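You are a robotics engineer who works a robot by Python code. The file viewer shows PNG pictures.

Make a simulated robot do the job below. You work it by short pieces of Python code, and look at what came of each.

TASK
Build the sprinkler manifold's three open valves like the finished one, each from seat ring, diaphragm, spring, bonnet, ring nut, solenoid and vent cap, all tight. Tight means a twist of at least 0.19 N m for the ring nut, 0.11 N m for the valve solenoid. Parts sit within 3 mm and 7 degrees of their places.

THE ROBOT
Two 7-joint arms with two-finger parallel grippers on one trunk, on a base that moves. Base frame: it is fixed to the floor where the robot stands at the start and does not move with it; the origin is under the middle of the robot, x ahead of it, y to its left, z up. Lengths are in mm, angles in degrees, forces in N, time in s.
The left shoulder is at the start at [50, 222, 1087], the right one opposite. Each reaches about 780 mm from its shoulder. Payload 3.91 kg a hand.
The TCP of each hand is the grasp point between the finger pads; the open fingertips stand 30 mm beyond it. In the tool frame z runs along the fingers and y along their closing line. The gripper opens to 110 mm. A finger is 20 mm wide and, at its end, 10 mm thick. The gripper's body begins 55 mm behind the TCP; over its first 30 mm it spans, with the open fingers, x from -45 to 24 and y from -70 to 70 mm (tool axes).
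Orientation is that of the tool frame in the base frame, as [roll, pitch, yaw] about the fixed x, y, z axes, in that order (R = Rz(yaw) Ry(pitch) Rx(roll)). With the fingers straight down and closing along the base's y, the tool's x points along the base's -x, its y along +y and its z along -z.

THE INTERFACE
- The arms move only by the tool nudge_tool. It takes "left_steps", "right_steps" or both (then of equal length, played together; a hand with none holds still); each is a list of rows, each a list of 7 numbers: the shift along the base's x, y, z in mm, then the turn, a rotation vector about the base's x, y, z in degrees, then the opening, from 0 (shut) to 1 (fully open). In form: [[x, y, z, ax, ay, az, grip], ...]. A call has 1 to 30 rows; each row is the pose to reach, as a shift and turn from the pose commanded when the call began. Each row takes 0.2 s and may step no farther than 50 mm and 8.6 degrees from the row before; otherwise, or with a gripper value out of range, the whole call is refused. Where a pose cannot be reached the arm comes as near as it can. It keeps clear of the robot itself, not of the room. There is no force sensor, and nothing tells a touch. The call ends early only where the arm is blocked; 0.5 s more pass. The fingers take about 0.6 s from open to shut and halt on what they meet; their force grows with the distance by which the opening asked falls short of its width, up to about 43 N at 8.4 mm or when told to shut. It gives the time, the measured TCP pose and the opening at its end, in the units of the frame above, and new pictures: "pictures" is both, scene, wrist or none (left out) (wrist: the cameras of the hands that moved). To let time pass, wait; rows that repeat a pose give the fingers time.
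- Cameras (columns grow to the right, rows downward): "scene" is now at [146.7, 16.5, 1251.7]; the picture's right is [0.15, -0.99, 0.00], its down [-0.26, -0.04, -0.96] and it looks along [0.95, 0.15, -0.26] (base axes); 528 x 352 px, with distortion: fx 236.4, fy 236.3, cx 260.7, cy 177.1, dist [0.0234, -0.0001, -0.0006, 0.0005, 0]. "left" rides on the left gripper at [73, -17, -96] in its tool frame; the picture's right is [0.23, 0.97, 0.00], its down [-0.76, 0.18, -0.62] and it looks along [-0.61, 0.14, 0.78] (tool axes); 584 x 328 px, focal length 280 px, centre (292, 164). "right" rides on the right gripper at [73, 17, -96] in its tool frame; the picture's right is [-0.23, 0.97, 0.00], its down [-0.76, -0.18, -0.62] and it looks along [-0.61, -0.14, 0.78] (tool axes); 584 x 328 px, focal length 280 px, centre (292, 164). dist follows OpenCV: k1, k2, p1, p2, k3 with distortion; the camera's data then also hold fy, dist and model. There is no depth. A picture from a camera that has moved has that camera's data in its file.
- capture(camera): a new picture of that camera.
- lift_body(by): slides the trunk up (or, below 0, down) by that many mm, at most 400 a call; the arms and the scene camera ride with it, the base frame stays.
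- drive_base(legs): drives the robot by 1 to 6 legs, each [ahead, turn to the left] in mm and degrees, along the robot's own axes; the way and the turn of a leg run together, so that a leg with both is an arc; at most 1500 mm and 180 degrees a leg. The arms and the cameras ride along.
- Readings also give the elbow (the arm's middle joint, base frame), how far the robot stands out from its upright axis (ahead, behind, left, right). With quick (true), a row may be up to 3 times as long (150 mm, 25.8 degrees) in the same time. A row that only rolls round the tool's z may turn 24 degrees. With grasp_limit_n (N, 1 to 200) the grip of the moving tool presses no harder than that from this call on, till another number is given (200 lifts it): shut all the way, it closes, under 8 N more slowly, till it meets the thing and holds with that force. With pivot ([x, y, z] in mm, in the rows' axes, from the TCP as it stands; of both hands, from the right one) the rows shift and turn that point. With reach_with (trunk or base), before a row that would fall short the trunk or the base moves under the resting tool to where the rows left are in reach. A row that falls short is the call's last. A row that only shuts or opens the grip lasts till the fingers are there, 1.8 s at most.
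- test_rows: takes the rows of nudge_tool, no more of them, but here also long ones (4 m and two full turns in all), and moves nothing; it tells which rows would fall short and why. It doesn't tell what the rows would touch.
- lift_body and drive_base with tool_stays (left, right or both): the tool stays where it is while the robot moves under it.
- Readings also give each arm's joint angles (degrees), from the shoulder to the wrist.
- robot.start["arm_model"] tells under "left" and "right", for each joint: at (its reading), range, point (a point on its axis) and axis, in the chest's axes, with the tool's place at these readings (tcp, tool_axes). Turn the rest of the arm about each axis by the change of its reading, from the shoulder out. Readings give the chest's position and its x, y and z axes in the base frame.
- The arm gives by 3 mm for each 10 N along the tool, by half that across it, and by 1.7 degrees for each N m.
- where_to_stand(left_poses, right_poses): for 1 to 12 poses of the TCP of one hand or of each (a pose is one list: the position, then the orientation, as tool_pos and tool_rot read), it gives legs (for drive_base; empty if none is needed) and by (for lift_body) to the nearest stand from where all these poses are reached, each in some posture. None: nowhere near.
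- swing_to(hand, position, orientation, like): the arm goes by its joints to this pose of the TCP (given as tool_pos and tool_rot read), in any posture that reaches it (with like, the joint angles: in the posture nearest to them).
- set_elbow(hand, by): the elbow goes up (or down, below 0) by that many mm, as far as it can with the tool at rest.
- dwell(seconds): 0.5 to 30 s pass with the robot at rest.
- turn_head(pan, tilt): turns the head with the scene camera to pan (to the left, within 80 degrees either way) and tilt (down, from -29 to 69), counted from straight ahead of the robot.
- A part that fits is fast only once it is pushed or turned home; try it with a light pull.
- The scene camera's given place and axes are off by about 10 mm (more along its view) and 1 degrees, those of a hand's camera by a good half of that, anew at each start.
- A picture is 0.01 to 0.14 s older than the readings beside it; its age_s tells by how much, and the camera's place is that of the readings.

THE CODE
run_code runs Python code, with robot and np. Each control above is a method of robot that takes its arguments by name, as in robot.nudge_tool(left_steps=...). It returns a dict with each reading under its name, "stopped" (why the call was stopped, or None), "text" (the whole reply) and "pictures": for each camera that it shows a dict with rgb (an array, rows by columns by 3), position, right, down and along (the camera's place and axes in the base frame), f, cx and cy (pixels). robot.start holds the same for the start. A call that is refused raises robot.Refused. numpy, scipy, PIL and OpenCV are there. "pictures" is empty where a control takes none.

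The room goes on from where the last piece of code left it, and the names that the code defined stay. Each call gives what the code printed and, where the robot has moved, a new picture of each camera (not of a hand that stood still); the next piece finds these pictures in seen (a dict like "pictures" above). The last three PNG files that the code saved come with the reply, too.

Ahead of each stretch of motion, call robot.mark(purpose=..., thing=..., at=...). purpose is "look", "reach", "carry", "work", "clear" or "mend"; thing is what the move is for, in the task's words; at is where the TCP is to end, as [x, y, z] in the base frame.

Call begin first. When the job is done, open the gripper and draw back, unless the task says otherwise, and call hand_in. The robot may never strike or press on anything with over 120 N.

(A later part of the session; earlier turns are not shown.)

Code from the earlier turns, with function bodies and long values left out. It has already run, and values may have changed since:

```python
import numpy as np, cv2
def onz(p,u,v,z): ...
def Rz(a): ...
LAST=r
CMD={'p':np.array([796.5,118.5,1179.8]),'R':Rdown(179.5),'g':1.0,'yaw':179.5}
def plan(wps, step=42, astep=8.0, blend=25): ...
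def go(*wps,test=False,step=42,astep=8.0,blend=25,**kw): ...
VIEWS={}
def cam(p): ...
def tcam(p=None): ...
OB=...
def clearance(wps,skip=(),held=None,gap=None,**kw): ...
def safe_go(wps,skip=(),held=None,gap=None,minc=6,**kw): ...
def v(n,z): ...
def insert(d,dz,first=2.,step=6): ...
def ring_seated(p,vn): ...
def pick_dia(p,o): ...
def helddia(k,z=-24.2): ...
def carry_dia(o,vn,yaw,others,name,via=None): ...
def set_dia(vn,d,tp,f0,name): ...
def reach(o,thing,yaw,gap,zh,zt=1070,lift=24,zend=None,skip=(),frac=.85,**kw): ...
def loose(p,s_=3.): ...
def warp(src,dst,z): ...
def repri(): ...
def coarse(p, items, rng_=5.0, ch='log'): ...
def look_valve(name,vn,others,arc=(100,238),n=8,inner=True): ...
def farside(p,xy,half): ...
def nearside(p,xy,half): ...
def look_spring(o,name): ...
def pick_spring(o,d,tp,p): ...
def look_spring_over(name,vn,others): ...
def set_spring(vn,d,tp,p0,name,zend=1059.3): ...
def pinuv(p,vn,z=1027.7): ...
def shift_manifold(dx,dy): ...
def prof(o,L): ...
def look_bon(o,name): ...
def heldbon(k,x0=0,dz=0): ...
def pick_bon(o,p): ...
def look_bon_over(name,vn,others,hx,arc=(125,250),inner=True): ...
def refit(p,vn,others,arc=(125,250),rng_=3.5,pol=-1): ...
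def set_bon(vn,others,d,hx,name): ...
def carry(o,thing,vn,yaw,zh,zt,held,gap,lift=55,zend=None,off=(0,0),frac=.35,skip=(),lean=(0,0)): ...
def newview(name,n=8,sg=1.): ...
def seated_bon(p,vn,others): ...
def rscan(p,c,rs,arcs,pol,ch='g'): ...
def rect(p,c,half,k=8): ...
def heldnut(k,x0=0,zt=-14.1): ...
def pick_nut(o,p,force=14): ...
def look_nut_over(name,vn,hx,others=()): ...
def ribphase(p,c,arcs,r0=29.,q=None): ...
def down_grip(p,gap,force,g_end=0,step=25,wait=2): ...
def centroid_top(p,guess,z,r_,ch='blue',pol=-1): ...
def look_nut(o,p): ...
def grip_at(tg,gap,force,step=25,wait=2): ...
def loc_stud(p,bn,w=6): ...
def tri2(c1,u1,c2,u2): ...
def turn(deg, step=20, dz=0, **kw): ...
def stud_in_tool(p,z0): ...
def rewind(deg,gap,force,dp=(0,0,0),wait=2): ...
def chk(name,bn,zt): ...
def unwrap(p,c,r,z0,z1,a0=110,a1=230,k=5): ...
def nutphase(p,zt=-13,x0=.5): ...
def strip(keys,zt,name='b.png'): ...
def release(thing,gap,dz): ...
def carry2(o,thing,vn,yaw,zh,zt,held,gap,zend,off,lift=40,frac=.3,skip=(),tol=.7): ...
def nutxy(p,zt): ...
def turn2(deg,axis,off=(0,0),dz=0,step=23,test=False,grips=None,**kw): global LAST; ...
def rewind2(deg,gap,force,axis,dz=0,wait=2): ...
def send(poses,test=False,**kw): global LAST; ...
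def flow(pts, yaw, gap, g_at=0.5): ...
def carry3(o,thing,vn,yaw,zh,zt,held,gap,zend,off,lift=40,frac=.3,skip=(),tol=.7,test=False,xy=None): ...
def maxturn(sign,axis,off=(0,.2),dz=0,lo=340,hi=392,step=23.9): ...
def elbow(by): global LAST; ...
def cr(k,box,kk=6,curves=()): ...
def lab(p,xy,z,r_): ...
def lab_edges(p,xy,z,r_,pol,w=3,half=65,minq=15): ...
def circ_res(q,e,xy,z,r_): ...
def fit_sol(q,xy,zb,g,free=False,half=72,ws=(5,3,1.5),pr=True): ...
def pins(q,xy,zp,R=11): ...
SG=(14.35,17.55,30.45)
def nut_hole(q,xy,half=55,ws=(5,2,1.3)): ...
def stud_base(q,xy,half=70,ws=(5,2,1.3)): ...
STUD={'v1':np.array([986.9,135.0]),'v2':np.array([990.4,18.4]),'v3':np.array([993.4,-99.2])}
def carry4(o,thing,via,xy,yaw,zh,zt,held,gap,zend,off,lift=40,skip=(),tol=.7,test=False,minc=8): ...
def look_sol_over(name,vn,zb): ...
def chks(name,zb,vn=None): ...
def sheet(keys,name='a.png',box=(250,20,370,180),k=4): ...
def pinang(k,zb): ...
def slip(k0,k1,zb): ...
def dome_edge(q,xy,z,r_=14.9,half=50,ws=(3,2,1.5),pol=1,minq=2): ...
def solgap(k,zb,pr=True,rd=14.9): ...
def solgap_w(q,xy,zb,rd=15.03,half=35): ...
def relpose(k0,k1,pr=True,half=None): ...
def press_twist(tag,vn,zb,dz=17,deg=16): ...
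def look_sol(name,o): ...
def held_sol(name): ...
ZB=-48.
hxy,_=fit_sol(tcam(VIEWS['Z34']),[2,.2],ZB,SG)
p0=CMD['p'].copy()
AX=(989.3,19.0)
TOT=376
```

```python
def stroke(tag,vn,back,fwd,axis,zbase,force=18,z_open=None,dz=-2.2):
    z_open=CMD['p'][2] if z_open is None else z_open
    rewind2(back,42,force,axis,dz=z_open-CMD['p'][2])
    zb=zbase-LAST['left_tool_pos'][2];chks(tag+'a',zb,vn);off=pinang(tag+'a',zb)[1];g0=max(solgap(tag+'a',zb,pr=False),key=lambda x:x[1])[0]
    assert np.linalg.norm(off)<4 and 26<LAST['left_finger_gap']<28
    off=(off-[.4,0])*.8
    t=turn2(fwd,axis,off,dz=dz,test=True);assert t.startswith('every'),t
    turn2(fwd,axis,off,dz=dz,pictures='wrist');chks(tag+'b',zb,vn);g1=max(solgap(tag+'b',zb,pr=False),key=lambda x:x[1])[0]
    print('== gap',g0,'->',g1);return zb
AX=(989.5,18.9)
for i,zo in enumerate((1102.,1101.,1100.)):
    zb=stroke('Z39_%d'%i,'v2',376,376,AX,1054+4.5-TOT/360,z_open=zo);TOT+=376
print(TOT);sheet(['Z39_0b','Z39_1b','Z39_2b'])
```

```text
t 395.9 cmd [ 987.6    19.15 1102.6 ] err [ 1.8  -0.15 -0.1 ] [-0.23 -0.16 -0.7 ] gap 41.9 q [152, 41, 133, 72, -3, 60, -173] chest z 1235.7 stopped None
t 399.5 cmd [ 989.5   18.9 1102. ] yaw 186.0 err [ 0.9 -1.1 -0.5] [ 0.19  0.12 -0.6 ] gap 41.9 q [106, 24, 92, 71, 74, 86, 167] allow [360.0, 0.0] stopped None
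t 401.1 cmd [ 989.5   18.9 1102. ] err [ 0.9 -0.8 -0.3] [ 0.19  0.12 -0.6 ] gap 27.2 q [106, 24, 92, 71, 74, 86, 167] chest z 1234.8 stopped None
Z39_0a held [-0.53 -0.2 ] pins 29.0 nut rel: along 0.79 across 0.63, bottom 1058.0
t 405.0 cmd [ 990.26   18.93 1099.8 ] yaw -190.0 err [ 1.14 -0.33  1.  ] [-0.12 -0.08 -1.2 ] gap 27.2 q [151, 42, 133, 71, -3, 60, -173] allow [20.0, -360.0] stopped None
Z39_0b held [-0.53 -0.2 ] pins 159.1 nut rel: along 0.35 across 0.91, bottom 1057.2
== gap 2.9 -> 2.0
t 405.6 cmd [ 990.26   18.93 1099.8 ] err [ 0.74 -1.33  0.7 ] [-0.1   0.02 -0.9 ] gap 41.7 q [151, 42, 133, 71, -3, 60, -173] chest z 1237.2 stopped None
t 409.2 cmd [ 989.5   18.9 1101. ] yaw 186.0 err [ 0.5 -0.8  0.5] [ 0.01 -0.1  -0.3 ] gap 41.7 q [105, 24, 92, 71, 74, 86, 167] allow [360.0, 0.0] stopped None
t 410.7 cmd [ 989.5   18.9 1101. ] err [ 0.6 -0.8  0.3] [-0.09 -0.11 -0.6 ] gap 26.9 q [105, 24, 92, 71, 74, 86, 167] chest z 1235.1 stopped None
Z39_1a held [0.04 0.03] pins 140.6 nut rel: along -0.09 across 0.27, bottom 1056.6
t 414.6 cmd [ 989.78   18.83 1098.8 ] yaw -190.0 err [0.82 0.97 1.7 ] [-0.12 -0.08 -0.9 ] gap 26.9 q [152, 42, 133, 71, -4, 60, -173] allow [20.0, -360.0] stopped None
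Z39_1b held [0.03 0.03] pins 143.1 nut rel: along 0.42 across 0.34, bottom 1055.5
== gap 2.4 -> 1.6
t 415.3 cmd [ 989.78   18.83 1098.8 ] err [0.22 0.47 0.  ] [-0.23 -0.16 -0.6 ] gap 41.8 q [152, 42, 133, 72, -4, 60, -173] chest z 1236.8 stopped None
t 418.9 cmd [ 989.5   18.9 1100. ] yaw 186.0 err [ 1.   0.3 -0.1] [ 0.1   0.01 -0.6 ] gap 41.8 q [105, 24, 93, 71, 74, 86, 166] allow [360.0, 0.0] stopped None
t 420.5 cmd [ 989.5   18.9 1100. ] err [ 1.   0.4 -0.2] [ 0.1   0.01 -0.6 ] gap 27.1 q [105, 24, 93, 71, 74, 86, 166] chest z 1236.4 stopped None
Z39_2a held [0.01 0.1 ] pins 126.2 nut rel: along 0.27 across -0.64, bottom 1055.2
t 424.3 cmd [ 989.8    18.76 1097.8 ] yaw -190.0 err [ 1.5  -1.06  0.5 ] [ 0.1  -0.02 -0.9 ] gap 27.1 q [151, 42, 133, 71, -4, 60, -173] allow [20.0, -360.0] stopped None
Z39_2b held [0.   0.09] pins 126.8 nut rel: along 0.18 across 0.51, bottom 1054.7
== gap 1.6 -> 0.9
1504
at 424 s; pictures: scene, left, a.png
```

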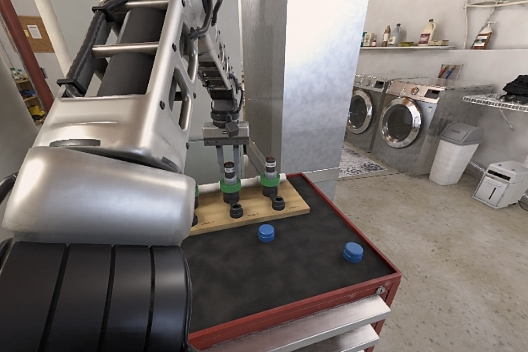

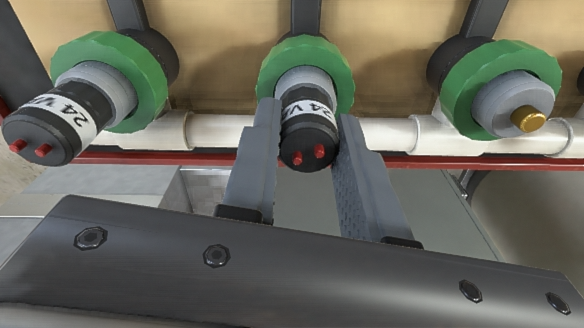

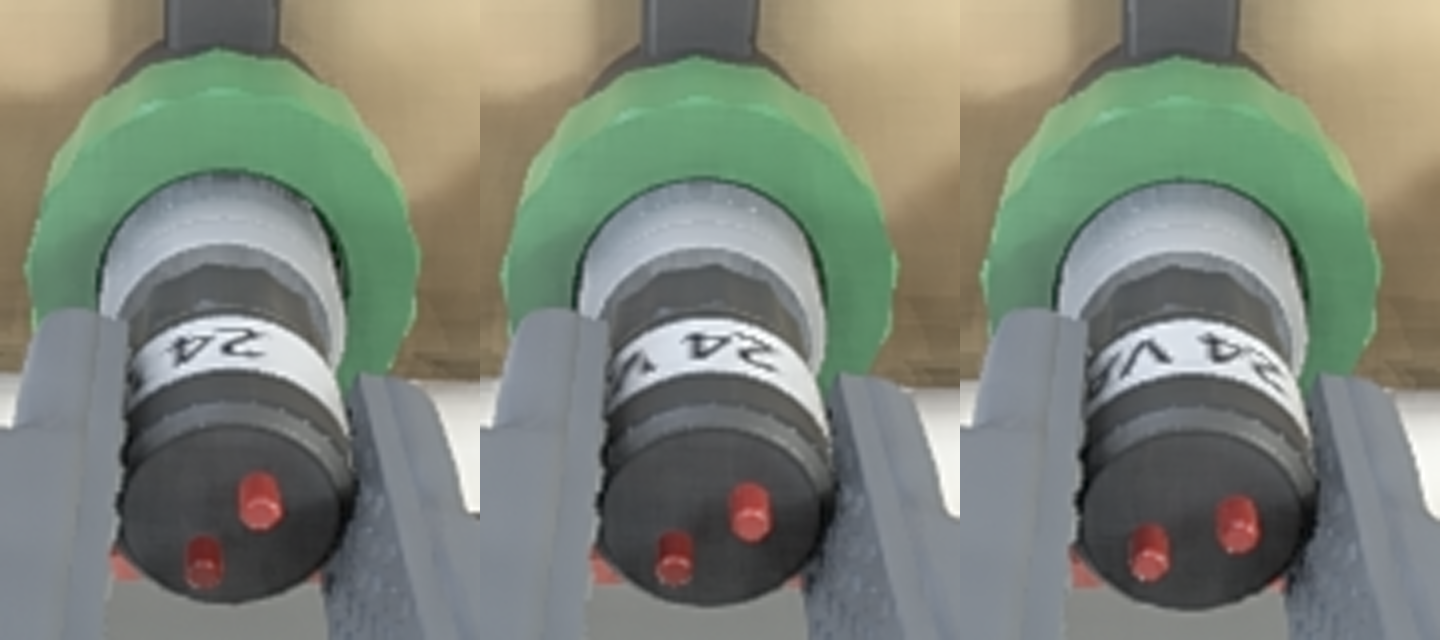

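```python
def last_stroke(tag,vn,back,fwd,axis,z_open):
    rewind2(back,42,200,axis,dz=z_open-CMD['p'][2],wait=1)
    zb=1054.4-LAST['left_tool_pos'][2];chks(tag+'a',zb,vn);off=pinang(tag+'a',zb)[1];solgap(tag+'a',zb)
    assert np.linalg.norm(off)<4 and 26<LAST['left_finger_gap']<28
    off=(off-[.4,0])*.8
    turn2(fwd,axis,off,dz=-6,pictures='wrist');chks(tag+'b',zb,vn);solgap(tag+'b',zb)
    p0=CMD['p'].copy();dz=17-(LAST['left_tool_pos'][2]-p0[2])
    send([(p0+[0,0,z],CMD['R'],0) for z in (-dz*.55,-dz)]);chks(tag+'c',zb,vn);c0=relpose(tag+'b',tag+'c')
    turn2(24,axis,off,step=8);chks(tag+'d',zb,vn)
    p0=CMD['p'].copy();up_=LAST['left_tool_pos'][2]-p0[2]
    send([(p0+[0,0,z],CMD['R'],0) for z in (up_*.5,up_)],pictures='wrist')
    chks(tag+'e',zb,vn);x=relpose(tag+'d',tag+'e');print('twist N m',-x[5]/1.7,'press coupling',c0[5]);solgap(tag+'e',zb)
    sheet([tag+'a',tag+'d',tag+'e'],k=4)
last_stroke('Z40','v2',360,276,AX,1099.5)
```

```text
t 424.9 cmd [ 989.8    18.76 1097.8 ] err [ 0.2  -1.16 -0.4 ] [ 0.21  0.06 -0.9 ] gap 42.2 q [151, 42, 133, 71, -4, 60, -173] chest z 1235.5 stopped None
t 428.6 cmd [ 989.5   18.9 1099.5] yaw 170.0 err [ 0.9 -1.9  0.6] [-0.13 -0.18 -0.5 ] gap 42.2 q [106, 24, 94, 71, 73, 85, 151] allow [360.0, -20.0] stopped None
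t 429.3 cmd [ 989.5   18.9 1099.5] err [ 0.8 -1.7  0.8] [-0.13 -0.18 -0.5 ] gap 26.8 q [106, 24, 94, 71, 73, 85, 151] chest z 1239.1 stopped None
Z40a held [-0.36  0.12] pins 127.5 nut rel: along 0.12 across 0.73, bottom 1054.5
Z40a [-0.36  0.12] [(np.float64(1.0), np.float32(60.3)), (np.float64(5.9), np.float32(-2.9)), (np.float64(10.1), np.float32(-1.2))]
t 432.2 cmd [ 989.76   19.46 1093.5 ] yaw -106.0 err [ 0.54 -0.96  5.8 ] [ 0.05 -0.54 -0.7 ] gap 26.8 q [137, 33, 121, 71, 25, 62, -105] allow [100.0, -290.0] stopped None
Z40b held [-0.36  0.13] pins 127.6 nut rel: along 0.28 across 0.44, bottom 1054.1
Z40b [-0.37  0.13] [(np.float64(0.5), np.float32(56.8)), (np.float64(5.5), np.float32(-1.4)), (np.float64(9.4), np.float32(-1.4))]
t 432.9 cmd [ 989.76   19.46 1082.3 ] err [ 0.64 -0.96 16.9 ] [ 0.02 -0.63 -0.9 ] gap 26.8 q [136, 33, 122, 70, 25, 62, -105] chest z 1236.4 stopped None
Z40c held [-0.35  0.1 ] pins 126.2 nut rel: along 0.12 across 0.57, bottom 1053.5
Z40b -> Z40c shift [-0.15 -0.08 -0.11] rot [-0.01, -0.229, -0.227] n 10238 med 0.94
t 434.2 cmd [ 989.97   19.3  1082.3 ] yaw -130.0 err [ 1.23 -0.3  16.1 ] [ 0.13 -0.77 -0.7 ] gap 26.5 q [140, 35, 125, 70, 18, 61, -125] allow [80.0, -320.0] stopped None
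Z40d held [0.03 0.22] pins 129.2 nut rel: along -0.38 across 0.76, bottom 1053.0
t 434.9 cmd [ 989.97   19.3  1098.4 ] err [ 1.63 -0.2   0.1 ] [ 0.16 -0.27 -0.8 ] gap 26.5 q [140, 35, 124, 71, 18, 61, -125] chest z 1236.4 stopped None
Z40e held [0.02 0.22] pins 129.4 nut rel: along -0.41 across 0.81, bottom 1053.3
Z40d -> Z40e shift [0.47 0.18 0.09] rot [-0.033, 0.423, -0.238] n 16252 med 1.07
twist N m 0.14004375940862884 press coupling -0.2270176922124039
Z40e [0.02 0.22] [(np.float64(1.0), np.float32(69.6)), (np.float64(6.3), np.float32(-1.7)), (np.float64(10.4), np.float32(-0.2))]
at 435 s; pictures: scene, left, a.png
```

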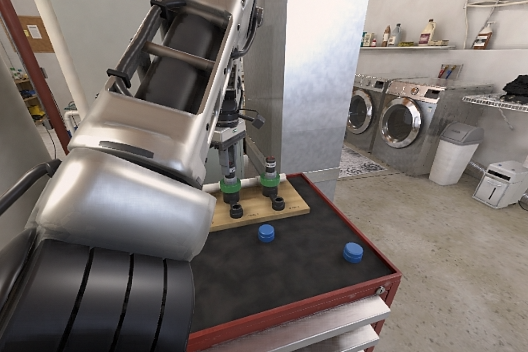

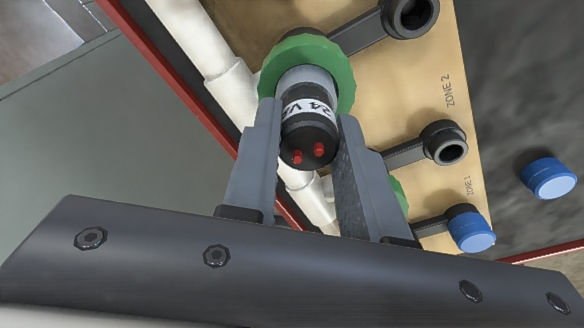

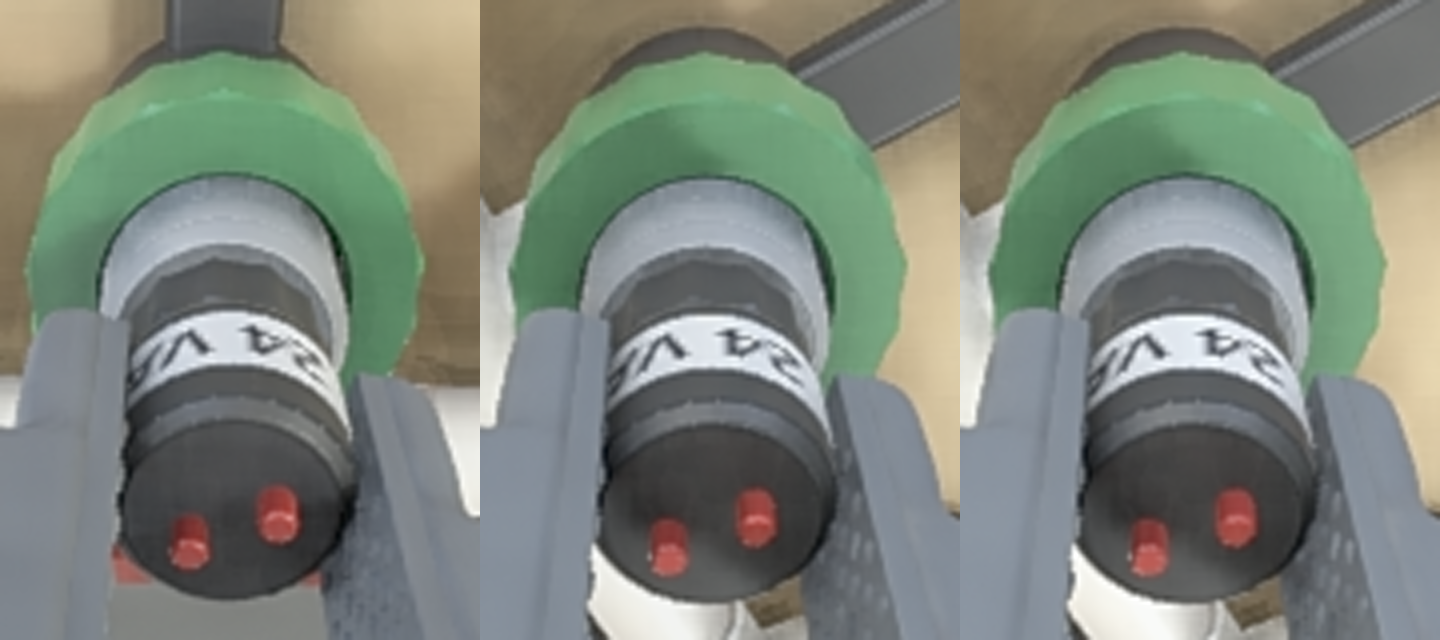

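```python
release('solenoid',46,60)
p=newview('Z41',6,.8);relpose('Z40e','Z41')
OB['v2'][3]=1098;OB['sol3'][:2]=[995.,369.8]
t=np.array([995.,371.5,1046.]);p0=CMD['p'].copy()
wps=flow([p0+[0,0,60],[985,150,1165],[990,335,1160],t+[0,0,70],t],2,44,g_at=.9)
print([(np.round(w[0]),round(w[1]),round(w[2])) for w in wps],len(plan(wps,astep=8.4)[0]))
clearance(wps,('v2','v2n'));print(go(*wps,test=True,astep=8.4))
print(go(*(wps+[(t-[0,0,36],2,40)]),test=True,astep=8.4))
```

```text
t 435.6 cmd [ 989.97   19.3  1098.4 ] err [ 1.83 -1.1   1.2 ] [ 0.16 -0.27 -0.8 ] gap 46.4 q [140, 35, 124, 71, 18, 61, -125] chest z 1236.7 stopped None
Z40e -> Z41 shift [-0.33 -1.24 -0.78] rot [0.029, 0.046, 0.048] n 16685 med 1.24
[(array([ 990.,   19., 1158.]), -113, 46), (array([ 985.,  150., 1165.]), -77, 45), (array([ 990.,  335., 1160.]), -26, 44), (array([ 995.,  372., 1116.]), -10, 44), (array([ 995.,  372., 1046.]), 2, 44)] 17
clearance [(14.8, 'sol3'), (28.1, 'v0'), (46.3, 'v0n'), (69.6, 'v1')]
every row is in reach
every row is in reach
at 436 s; pictures: scene, left
```

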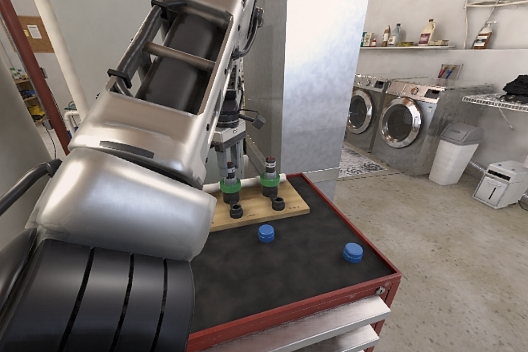

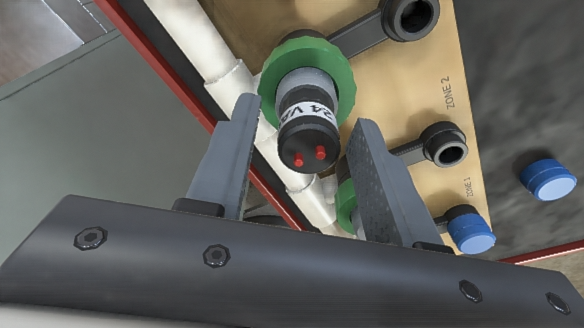

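```python
robot.mark(purpose='reach',thing='solenoid',at=[995.,370.,1010.])
r=safe_go(wps,skip=('v2','v2n'),astep=8.4,minc=10)
p,xy,tp=look_sol('Z42','sol3')
```

```text
clearance [(14.8, 'sol3'), (28.1, 'v0'), (46.3, 'v0n'), (69.6, 'v1')]
t 439.5 cmd [ 995.   371.5 1046. ] err [1.2 2.7 1.7] [ 0.01 -0.2  -0.4 ] gap 44.3 q [147, 68, 73, 59, 52, 71, -46] chest z 1236.4 stopped None
sol [993.85 369.5 ] [14.35 17.55 30.45] [48, 48] med 0.06
(array([993.31, 369.49]), np.float64(73.91944857328343), np.float64(10.137965700443177))
tool [ 995.55  373.47 1047.4 ] minus cmd [0.55 1.97 1.4 ]
at 439 s; pictures: scene, left, a.png
```

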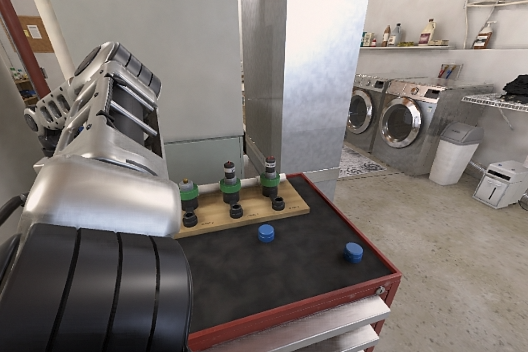

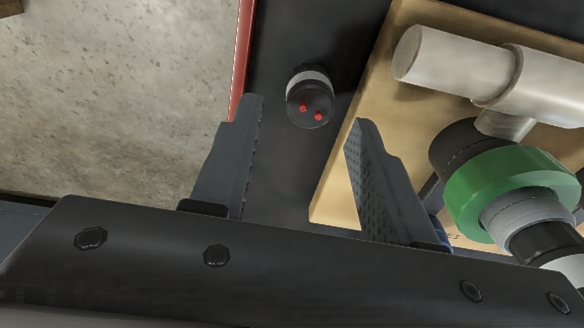

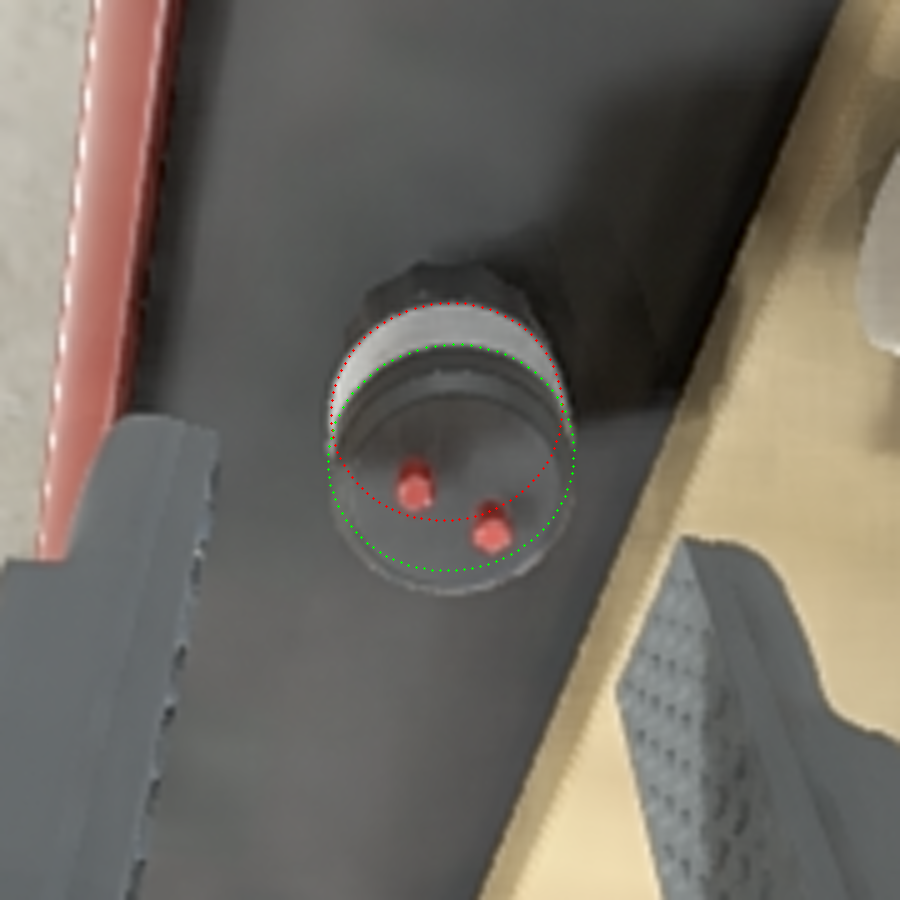

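```python
q=cam(p);print([onz(q,220+a/5,10+b/5,978) for a,b in((850,60),(690,450),(510,890))])
r=grip_at(np.array([993.8,369.0,1010.]),40,20,step=20)
ZB,hxy=held_sol('Z43')
via=[np.array([975,365,1110.]),np.array([922,310,1140.]),np.array([920,225,1140.])]
for yw in (200,204): carry4('sol3','solenoid',via,STUD['v1'],yw,1120,1140,(15,53),27,1105,hxy,lift=50,skip=('v1','v1n'),test=True)
via2=[np.array([992,352,1165.]),np.array([987,200,1168.])]
carry4('sol3','solenoid',via2,STUD['v1'],202,1120,1160,(15,53),27,1105,hxy,lift=50,skip=('v1','v1n'),test=True)
```

```text
[array([1043.69,  340.43,  978.  ]), array([998.36, 339.04, 978.  ]), array([921.38, 336.59, 978.  ])]
t 440.6 cmd [ 993.8  369.  1010. ] err [ 1.4 -1.3 -0.2] [ 0.01 -0.2  -0.5 ] gap 40.2 q [146, 70, 79, 60, 51, 65, -45] chest z 1236.4 stopped None
t 442.1 cmd [ 993.8  369.  1010. ] err [ 1.5 -1.4 -0.1] [ 0.01 -0.2  -0.5 ] gap 26.4 q [146, 70, 79, 60, 51, 65, -45] chest z 1236.4 stopped None
[ 994.52  366.83 1009.87] -50.872994125889136
sol [-0.23  0.12] [14.35 17.55 30.45] [42, 41] med 0.09
(array([-0.47, -0.02]), np.float64(69.8659316925569), np.float64(10.139620630166004))
clearance [(14.7, 'v0'), (31.0, 'v0n'), (58.0, 'n0'), (68.1, 'v2')]
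every row is in reach 25
clearance [(14.6, 'v0'), (30.9, 'v0n'), (57.9, 'n0'), (68.3, 'v2')]
every row is in reach 26
clearance [(11.3, 'v0'), (31.0, 'v0n'), (58.0, 'n0'), (68.2, 'v2')]
every row is in reach 25
at 442 s; pictures: scene, left, a.png
```

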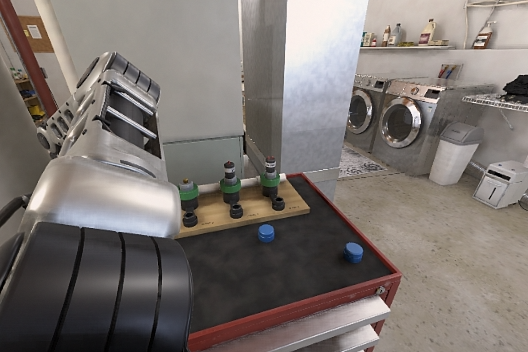

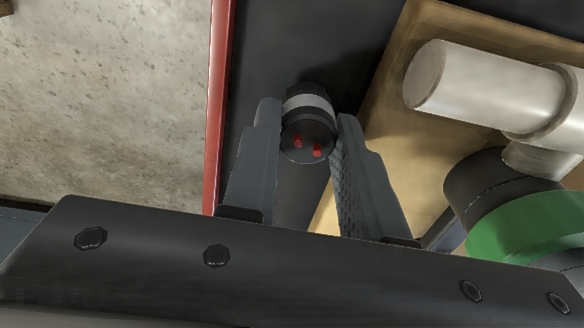

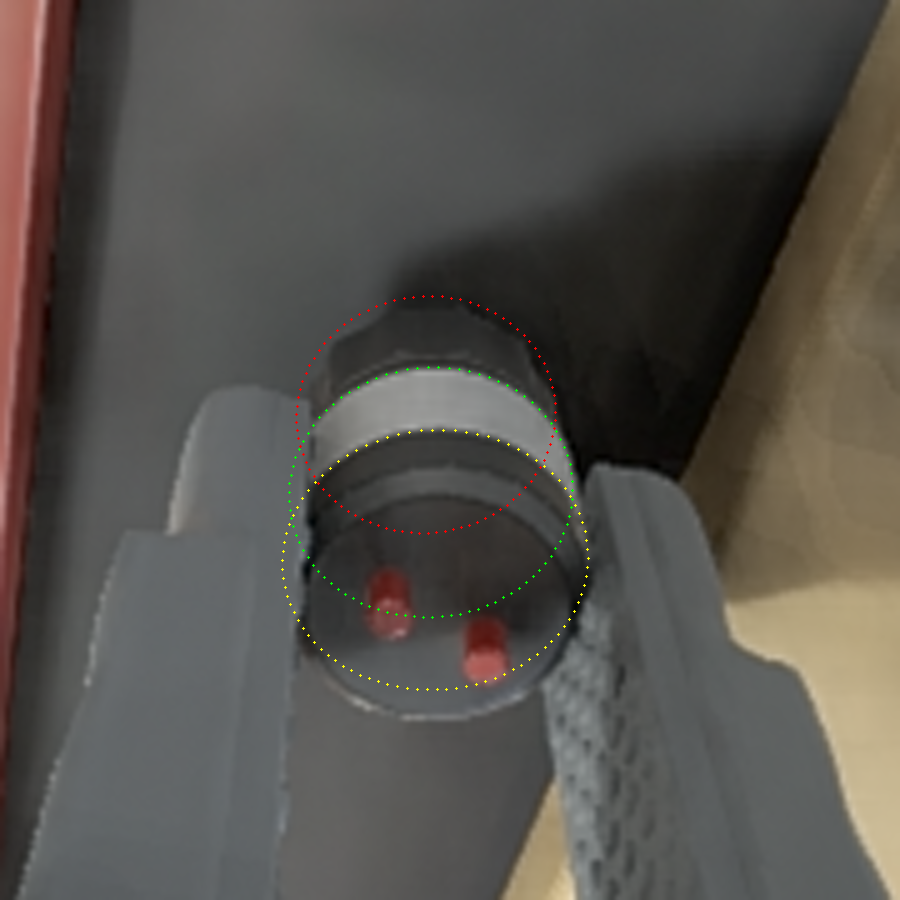

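```python
ZB=-51.2;hxy,_=fit_sol(tcam(VIEWS['Z43']),[0,.2],ZB,SG)
via2=[np.array([992,345,1176.]),np.array([987,190,1178.])]
STUD['v1']=np.array([986.9,135.6])
carry4('sol3','solenoid',via2,STUD['v1']-[.8,0],200,1119,1152,(15,52),27,1105,hxy,lift=50,skip=('v1','v1n'),minc=14)
p,st,hp=look_sol_over('Z44','v1',ZB)
q=cam(p)
try:
    hx2,pk=solgap_w(q,STUD['v2'],1054);print('zone 3 solenoid',hx2,pk)
except Exception as e: print(e)
```

```text
sol [-0.08  0.17] [14.35 17.55 30.45] [42, 41] med 0.09
t 443.2 cmd [ 993.8  369.  1060. ] err [-0.8 -2.2  1.7] [ 0.01 -0.2  -0.4 ] gap 26.4 q [147, 65, 72, 61, 52, 72, -46] chest z 1236.4 stopped None
clearance [(22.7, 'v0'), (53.5, 'v0n'), (69.1, 'v2'), (77.3, 'n1')]
t 448.8 cmd [ 986.24  135.46 1119.  ] err [ 1.26 -2.36  0.4 ] [-0.22  0.03 -0.6 ] gap 26.4 q [104, 33, 83, 78, 78, 92, 163] chest z 1236.4 stopped None
sol [-0.04  0.14] [14.35 17.55 30.45] [42, 41] med 0.05
pins (array([-1.  , -0.12]), np.float64(70.7528870666244), np.float64(9.910554864305116))
tool [ 987.14  133.63 1119.13] minus cmd [ 0.9  -1.83  0.13] hole [ 987.65  136.42 1035.1 ] 30 0.31 outer [ 988.03  136.96 1014.3 ] 20 held bottom [ 987.06  133.59 1067.93] to go [0.44 2.38]
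zone 3 solenoid [990.4   18.05] []
at 449 s; pictures: scene, left, a.png
```

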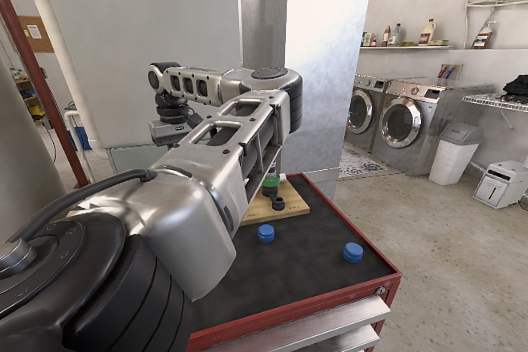

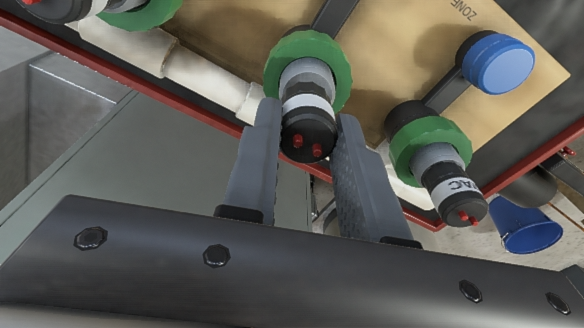

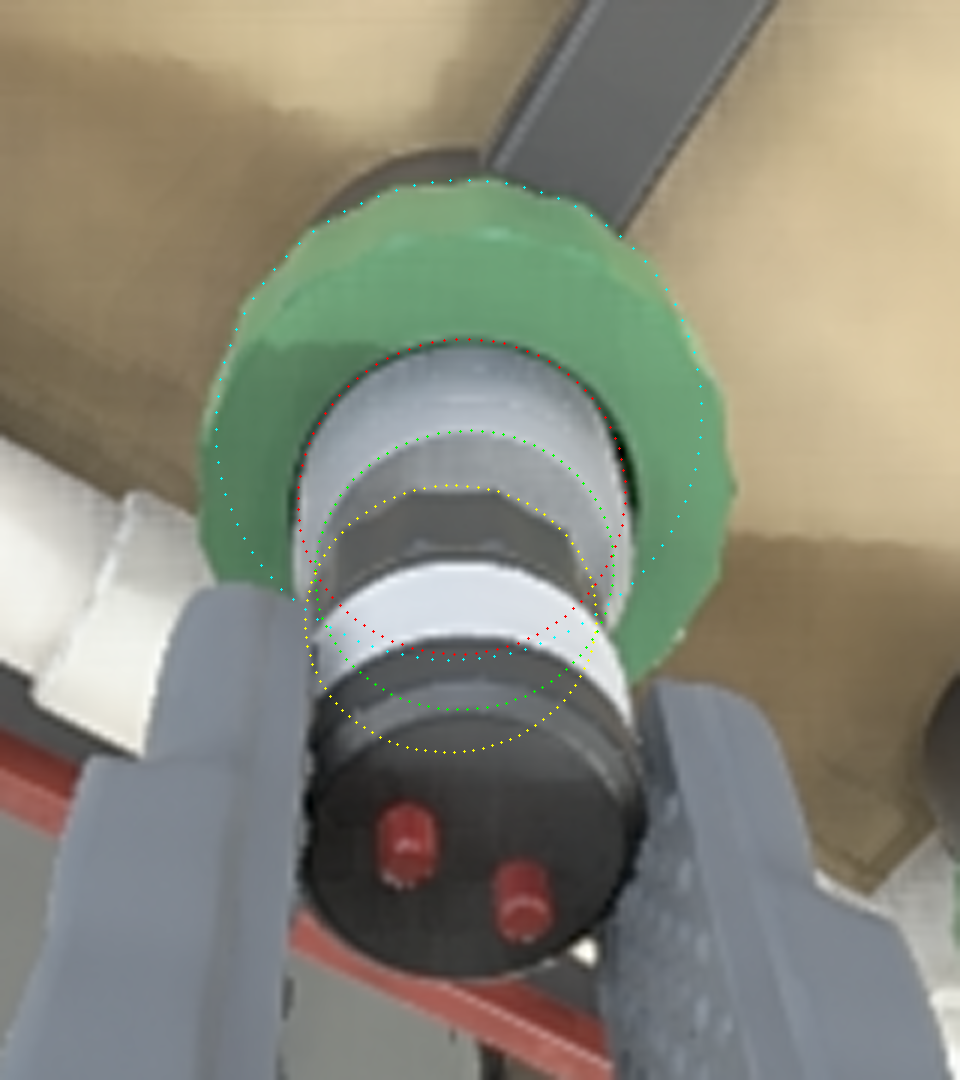

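```python
p0=CMD['p'].copy()
r=send([(p0+[.5,2.0,-2.8],CMD['R'],0)],pictures='wrist')
p,st,hp=look_sol_over('Z45','v1',ZB)
```

```text
t 449.3 cmd [ 986.74  137.46 1116.2 ] err [ 1.26 -1.66  1.7 ] [-0.22  0.03 -0.6 ] gap 26.4 q [104, 34, 83, 78, 78, 91, 162] chest z 1236.4 stopped None
sol [-0.04  0.15] [14.35 17.55 30.45] [42, 41] med 0.05
pins (array([-1.05, -0.06]), np.float64(71.70377149879225), np.float64(9.704937001029789))
tool [ 987.2   135.8  1116.92] minus cmd [ 0.46 -1.66  0.72] hole [ 987.93  136.42 1035.1 ] 29 0.28 outer [ 988.22  137.08 1014.3 ] 20 held bottom [ 987.07  135.84 1065.72] to go [0.71 0.13]
at 449 s; pictures: scene, a.png
```

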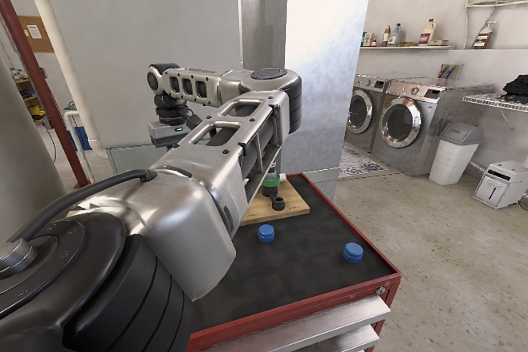

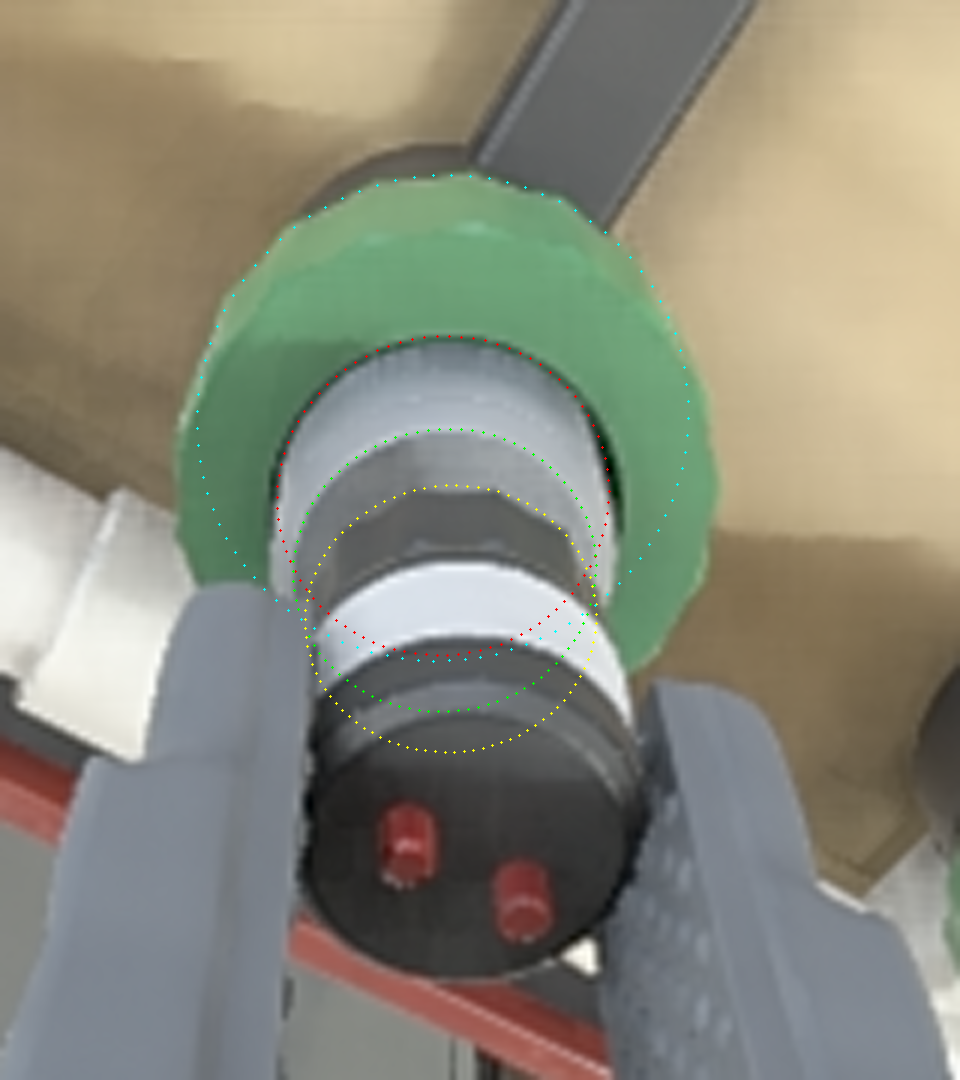

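```python
p0=CMD['p'].copy()
r=send([(p0+[.6,-.2,z],CMD['R'],0) for z in (-3,-6.5,-10)],pictures='wrist')
p,st,hp=look_sol_over('Z46','v1',ZB);solgap('Z46',ZB)
AX=CMD['p'][:2]+(Rz(CMD['yaw']-180)@np.r_[hxy,0])[:2];print(AX,maxturn(1,AX,hxy,dz=-1,step=23))
```

```text
t 450.2 cmd [ 987.34  137.26 1106.2 ] err [-0.74 -0.76  4.1 ] [-0.21 -0.29 -0.5 ] gap 26.4 q [103, 34, 84, 78, 79, 90, 162] chest z 1235.9 stopped None
sol [-0.04  0.14] [14.35 17.55 30.45] [42, 41] med 0.06
pins (array([-0.95, -0.12]), np.float64(70.414576962971), np.float64(9.896037279610757))
tool [ 987.12  136.33 1109.63] minus cmd [-0.21 -0.93  3.43] hole [ 987.27  136.4  1035.1 ] 29 0.3 outer [ 987.66  136.95 1014.3 ] 20 held bottom [ 987.19  136.28 1058.43] to go [-0.07 -0.33]
Z46 [-0.04  0.14] [(np.float64(4.9), np.float32(46.1)), (np.float64(10.3), np.float32(-2.4))]
[987.2 137.4] 382
at 450 s; pictures: scene, left, a.png
```

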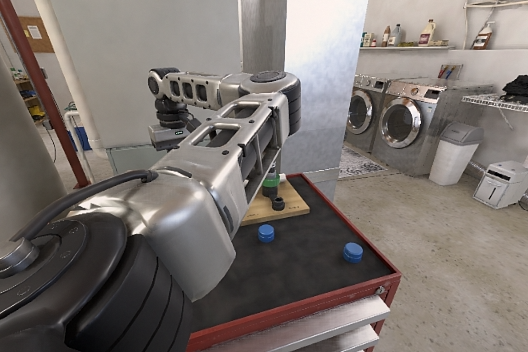

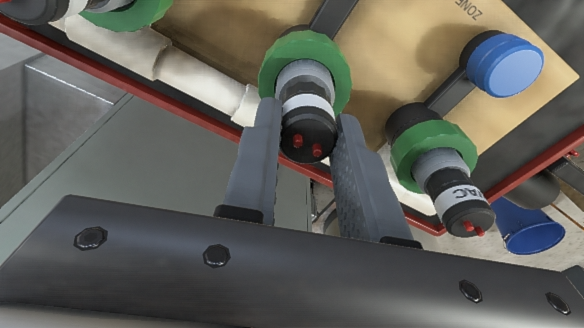

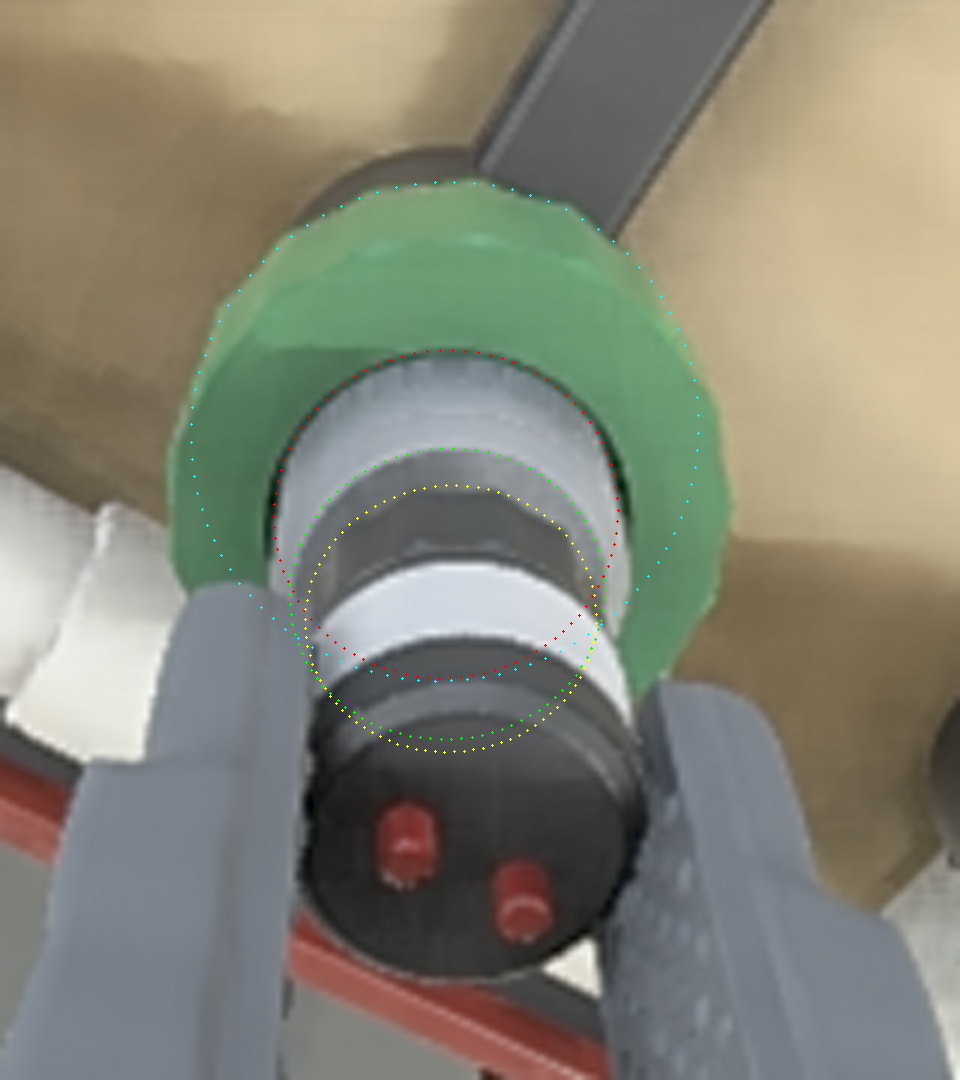

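```python
robot.mark(purpose='work',thing='solenoid',at=[986.6,136.3,1099.])
AX=(986.6,136.4)
r=turn2(374,AX,(-.3,.15),dz=-.8,pictures='wrist');TOT=374
p=chks('Z47',ZB,'v1');solgap('Z47',ZB);sheet(['Z46','Z47'],k=5);print(LAST['left_elbow'])
try: print('zone 3 solenoid',solgap_w(cam(p),STUD['v2'],1054))
except Exception as e: print(e)
```

```text
t 454.1 cmd [ 986.91  136.28 1105.4 ] yaw -174.0 err [ 1.59 -0.18  1.8 ] [ 0.23 -0.28 -0.7 ] gap 26.4 q [163, 41, 112, 78, 2, 57, -173] allow [0.0, -360.0] stopped None
Z47 held [-0.    0.17] pins 75.1 nut rel: along -0.19 across 0.39, bottom 1056.4
Z47 [-0.01  0.17] [(np.float64(3.7), np.float32(52.5)), (np.float64(9.0), np.float32(-3.1))]
[736.1, 140.9, 1435.0]
zone 3 solenoid (array([991.15,  18.42]), [(-3.0, 30), (0.2, 65), (3.7, -1), (6.9, 3)])
at 454 s; pictures: scene, left, a.png
```

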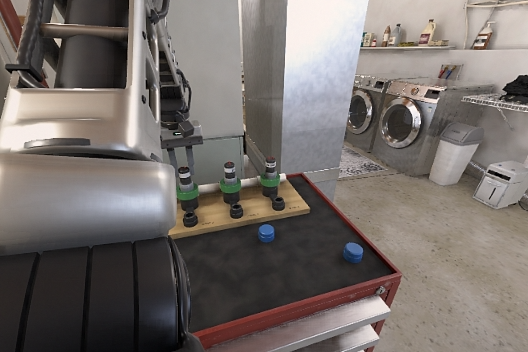

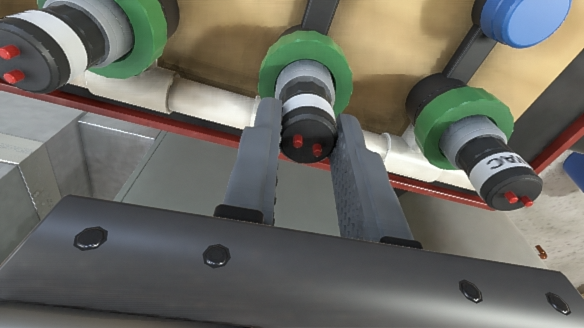

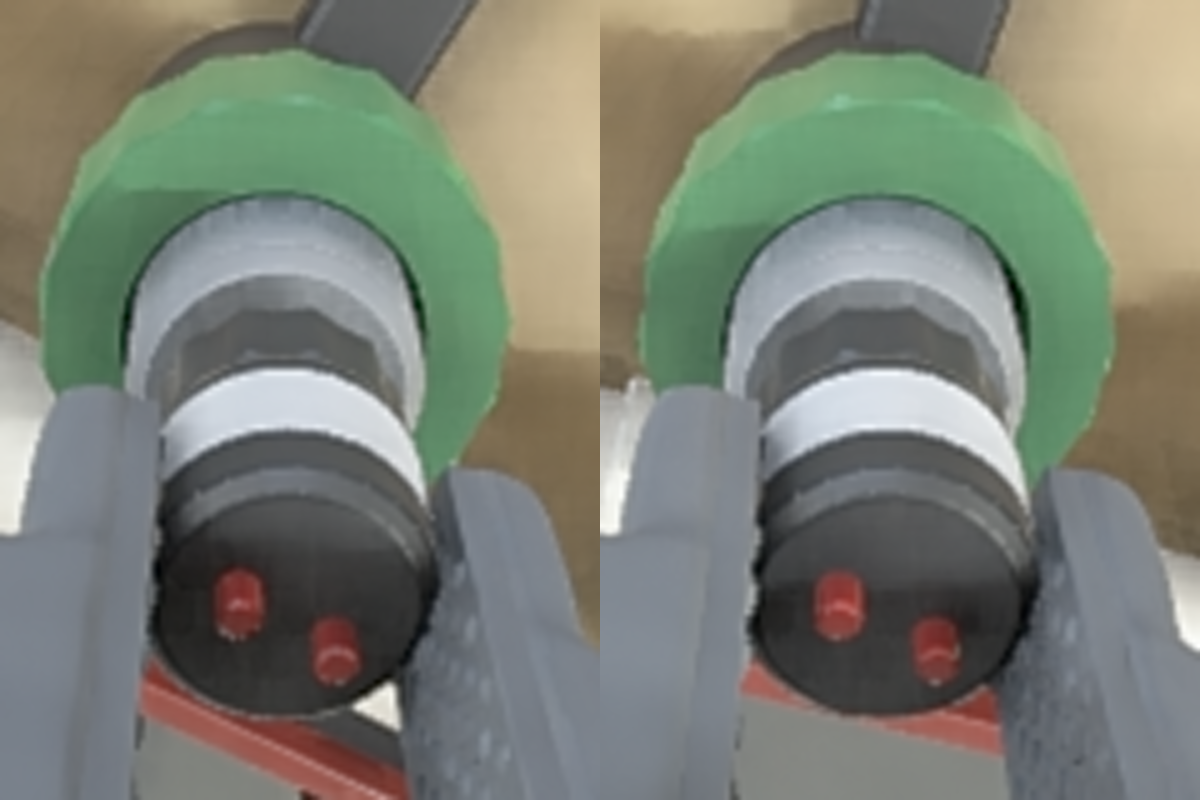

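```python
AX=(986.5,136.5)
for i,zo in enumerate((1102.5,1101.2,1100.)):
    zb=stroke('Z48_%d'%i,'v1',374,374,AX,1054+4.5-TOT/360,z_open=zo,dz=-2.8);TOT+=374
print(TOT);sheet(['Z48_0b','Z48_1b','Z48_2b'])
```

```text
t 454.8 cmd [ 986.91  136.28 1105.4 ] err [ 0.69 -2.88  0.3 ] [-0.09 -0.11 -0.7 ] gap 42.4 q [163, 42, 113, 79, 2, 57, -173] chest z 1235.8 stopped None
t 458.6 cmd [ 986.5  136.5 1102.5] yaw 200.0 err [-0.1  0.5 -0.4] [-0.07  0.19 -0.3 ] gap 42.4 q [105, 34, 86, 79, 77, 88, 163] allow [360.0, -10.0] stopped None
t 460.2 cmd [ 986.5  136.5 1102.5] err [-0.1  0.2 -0.4] [-0.09 -0.03 -0.7 ] gap 27.1 q [105, 34, 86, 79, 77, 88, 162] chest z 1237.7 stopped None
Z48_0a held [ 0.96 -0.08] pins 19.5 nut rel: along 0.53 across -0.38, bottom 1057.9
t 464.1 cmd [ 986.05  136.51 1099.7 ] yaw -174.0 err [ 0.25 -0.41  1.6 ] [ 0.01 -0.1  -0.8 ] gap 27.1 q [163, 42, 113, 79, 1, 56, -173] allow [0.0, -360.0] stopped None
Z48_0b held [ 0.96 -0.07] pins 62.0 nut rel: along 0.46 across 0.63, bottom 1056.8
== gap 3.0 -> 2.0
t 465.2 cmd [ 986.05  136.51 1099.7 ] err [-0.35  0.49  0.5 ] [ 0.11 -0.09 -0.5 ] gap 42.1 q [163, 42, 113, 79, 1, 56, -173] chest z 1237.6 stopped None
t 468.9 cmd [ 986.5  136.5 1101.2] yaw 200.0 err [ 1.  -0.6 -1. ] [ 0.15  0.16 -0.5 ] gap 42.1 q [106, 34, 87, 79, 76, 87, 163] allow [360.0, -10.0] stopped None
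t 470.4 cmd [ 986.5  136.5 1101.2] err [ 1.  -0.8 -1.1] [ 0.07 -0.19 -0.5 ] gap 26.3 q [106, 33, 87, 79, 76, 87, 163] chest z 1236.3 stopped None
Z48_1a held [ 0.27 -0.23] pins 14.4 nut rel: along 0.27 across 0.09, bottom 1056.7
t 474.3 cmd [ 986.58  136.69 1098.4 ] yaw -174.0 err [ 0.92 -0.59  1.5 ] [-0.08 -0.21 -0.8 ] gap 26.3 q [164, 42, 113, 79, 0, 56, -173] allow [0.0, -360.0] stopped None
Z48_1b held [ 0.27 -0.24] pins 43.0 nut rel: along -0.08 across 0.54, bottom 1056.0
== gap 2.1 -> 1.1
t 474.8 cmd [ 986.58  136.69 1098.4 ] err [ 0.42 -0.09  0.9 ] [ 0.01 -0.1  -0.9 ] gap 42.3 q [164, 42, 113, 79, 0, 56, -173] chest z 1236.4 stopped None
t 478.5 cmd [ 986.5  136.5 1100. ] yaw 200.0 err [0.3 0.4 0.6] [ 0.22 -0.03 -0.5 ] gap 42.3 q [105, 33, 87, 79, 76, 87, 163] allow [360.0, -10.0] stopped None
t 480.0 cmd [ 986.5  136.5 1100. ] err [0.1 0.5 0.8] [-0.07  0.19 -0.5 ] gap 27.2 q [106, 34, 87, 79, 76, 87, 163] chest z 1236.7 stopped None
Z48_2a held [2.64 0.15] pins 13.3 nut rel: along -0.27 across -0.38, bottom 1055.7
t 483.8 cmd [ 984.73  136.2  1097.2 ] yaw -174.0 err [ 0.87 -0.1   1.7 ] [ 0.01 -0.1  -0.9 ] gap 27.2 q [164, 42, 113, 79, 0, 56, -173] allow [0.0, -360.0] stopped None
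Z48_2b held [2.64 0.15] pins 27.5 nut rel: along 0.11 across 0.57, bottom 1053.5
== gap 1.1 -> 0.5
1496
at 484 s; pictures: scene, left, a.png
```

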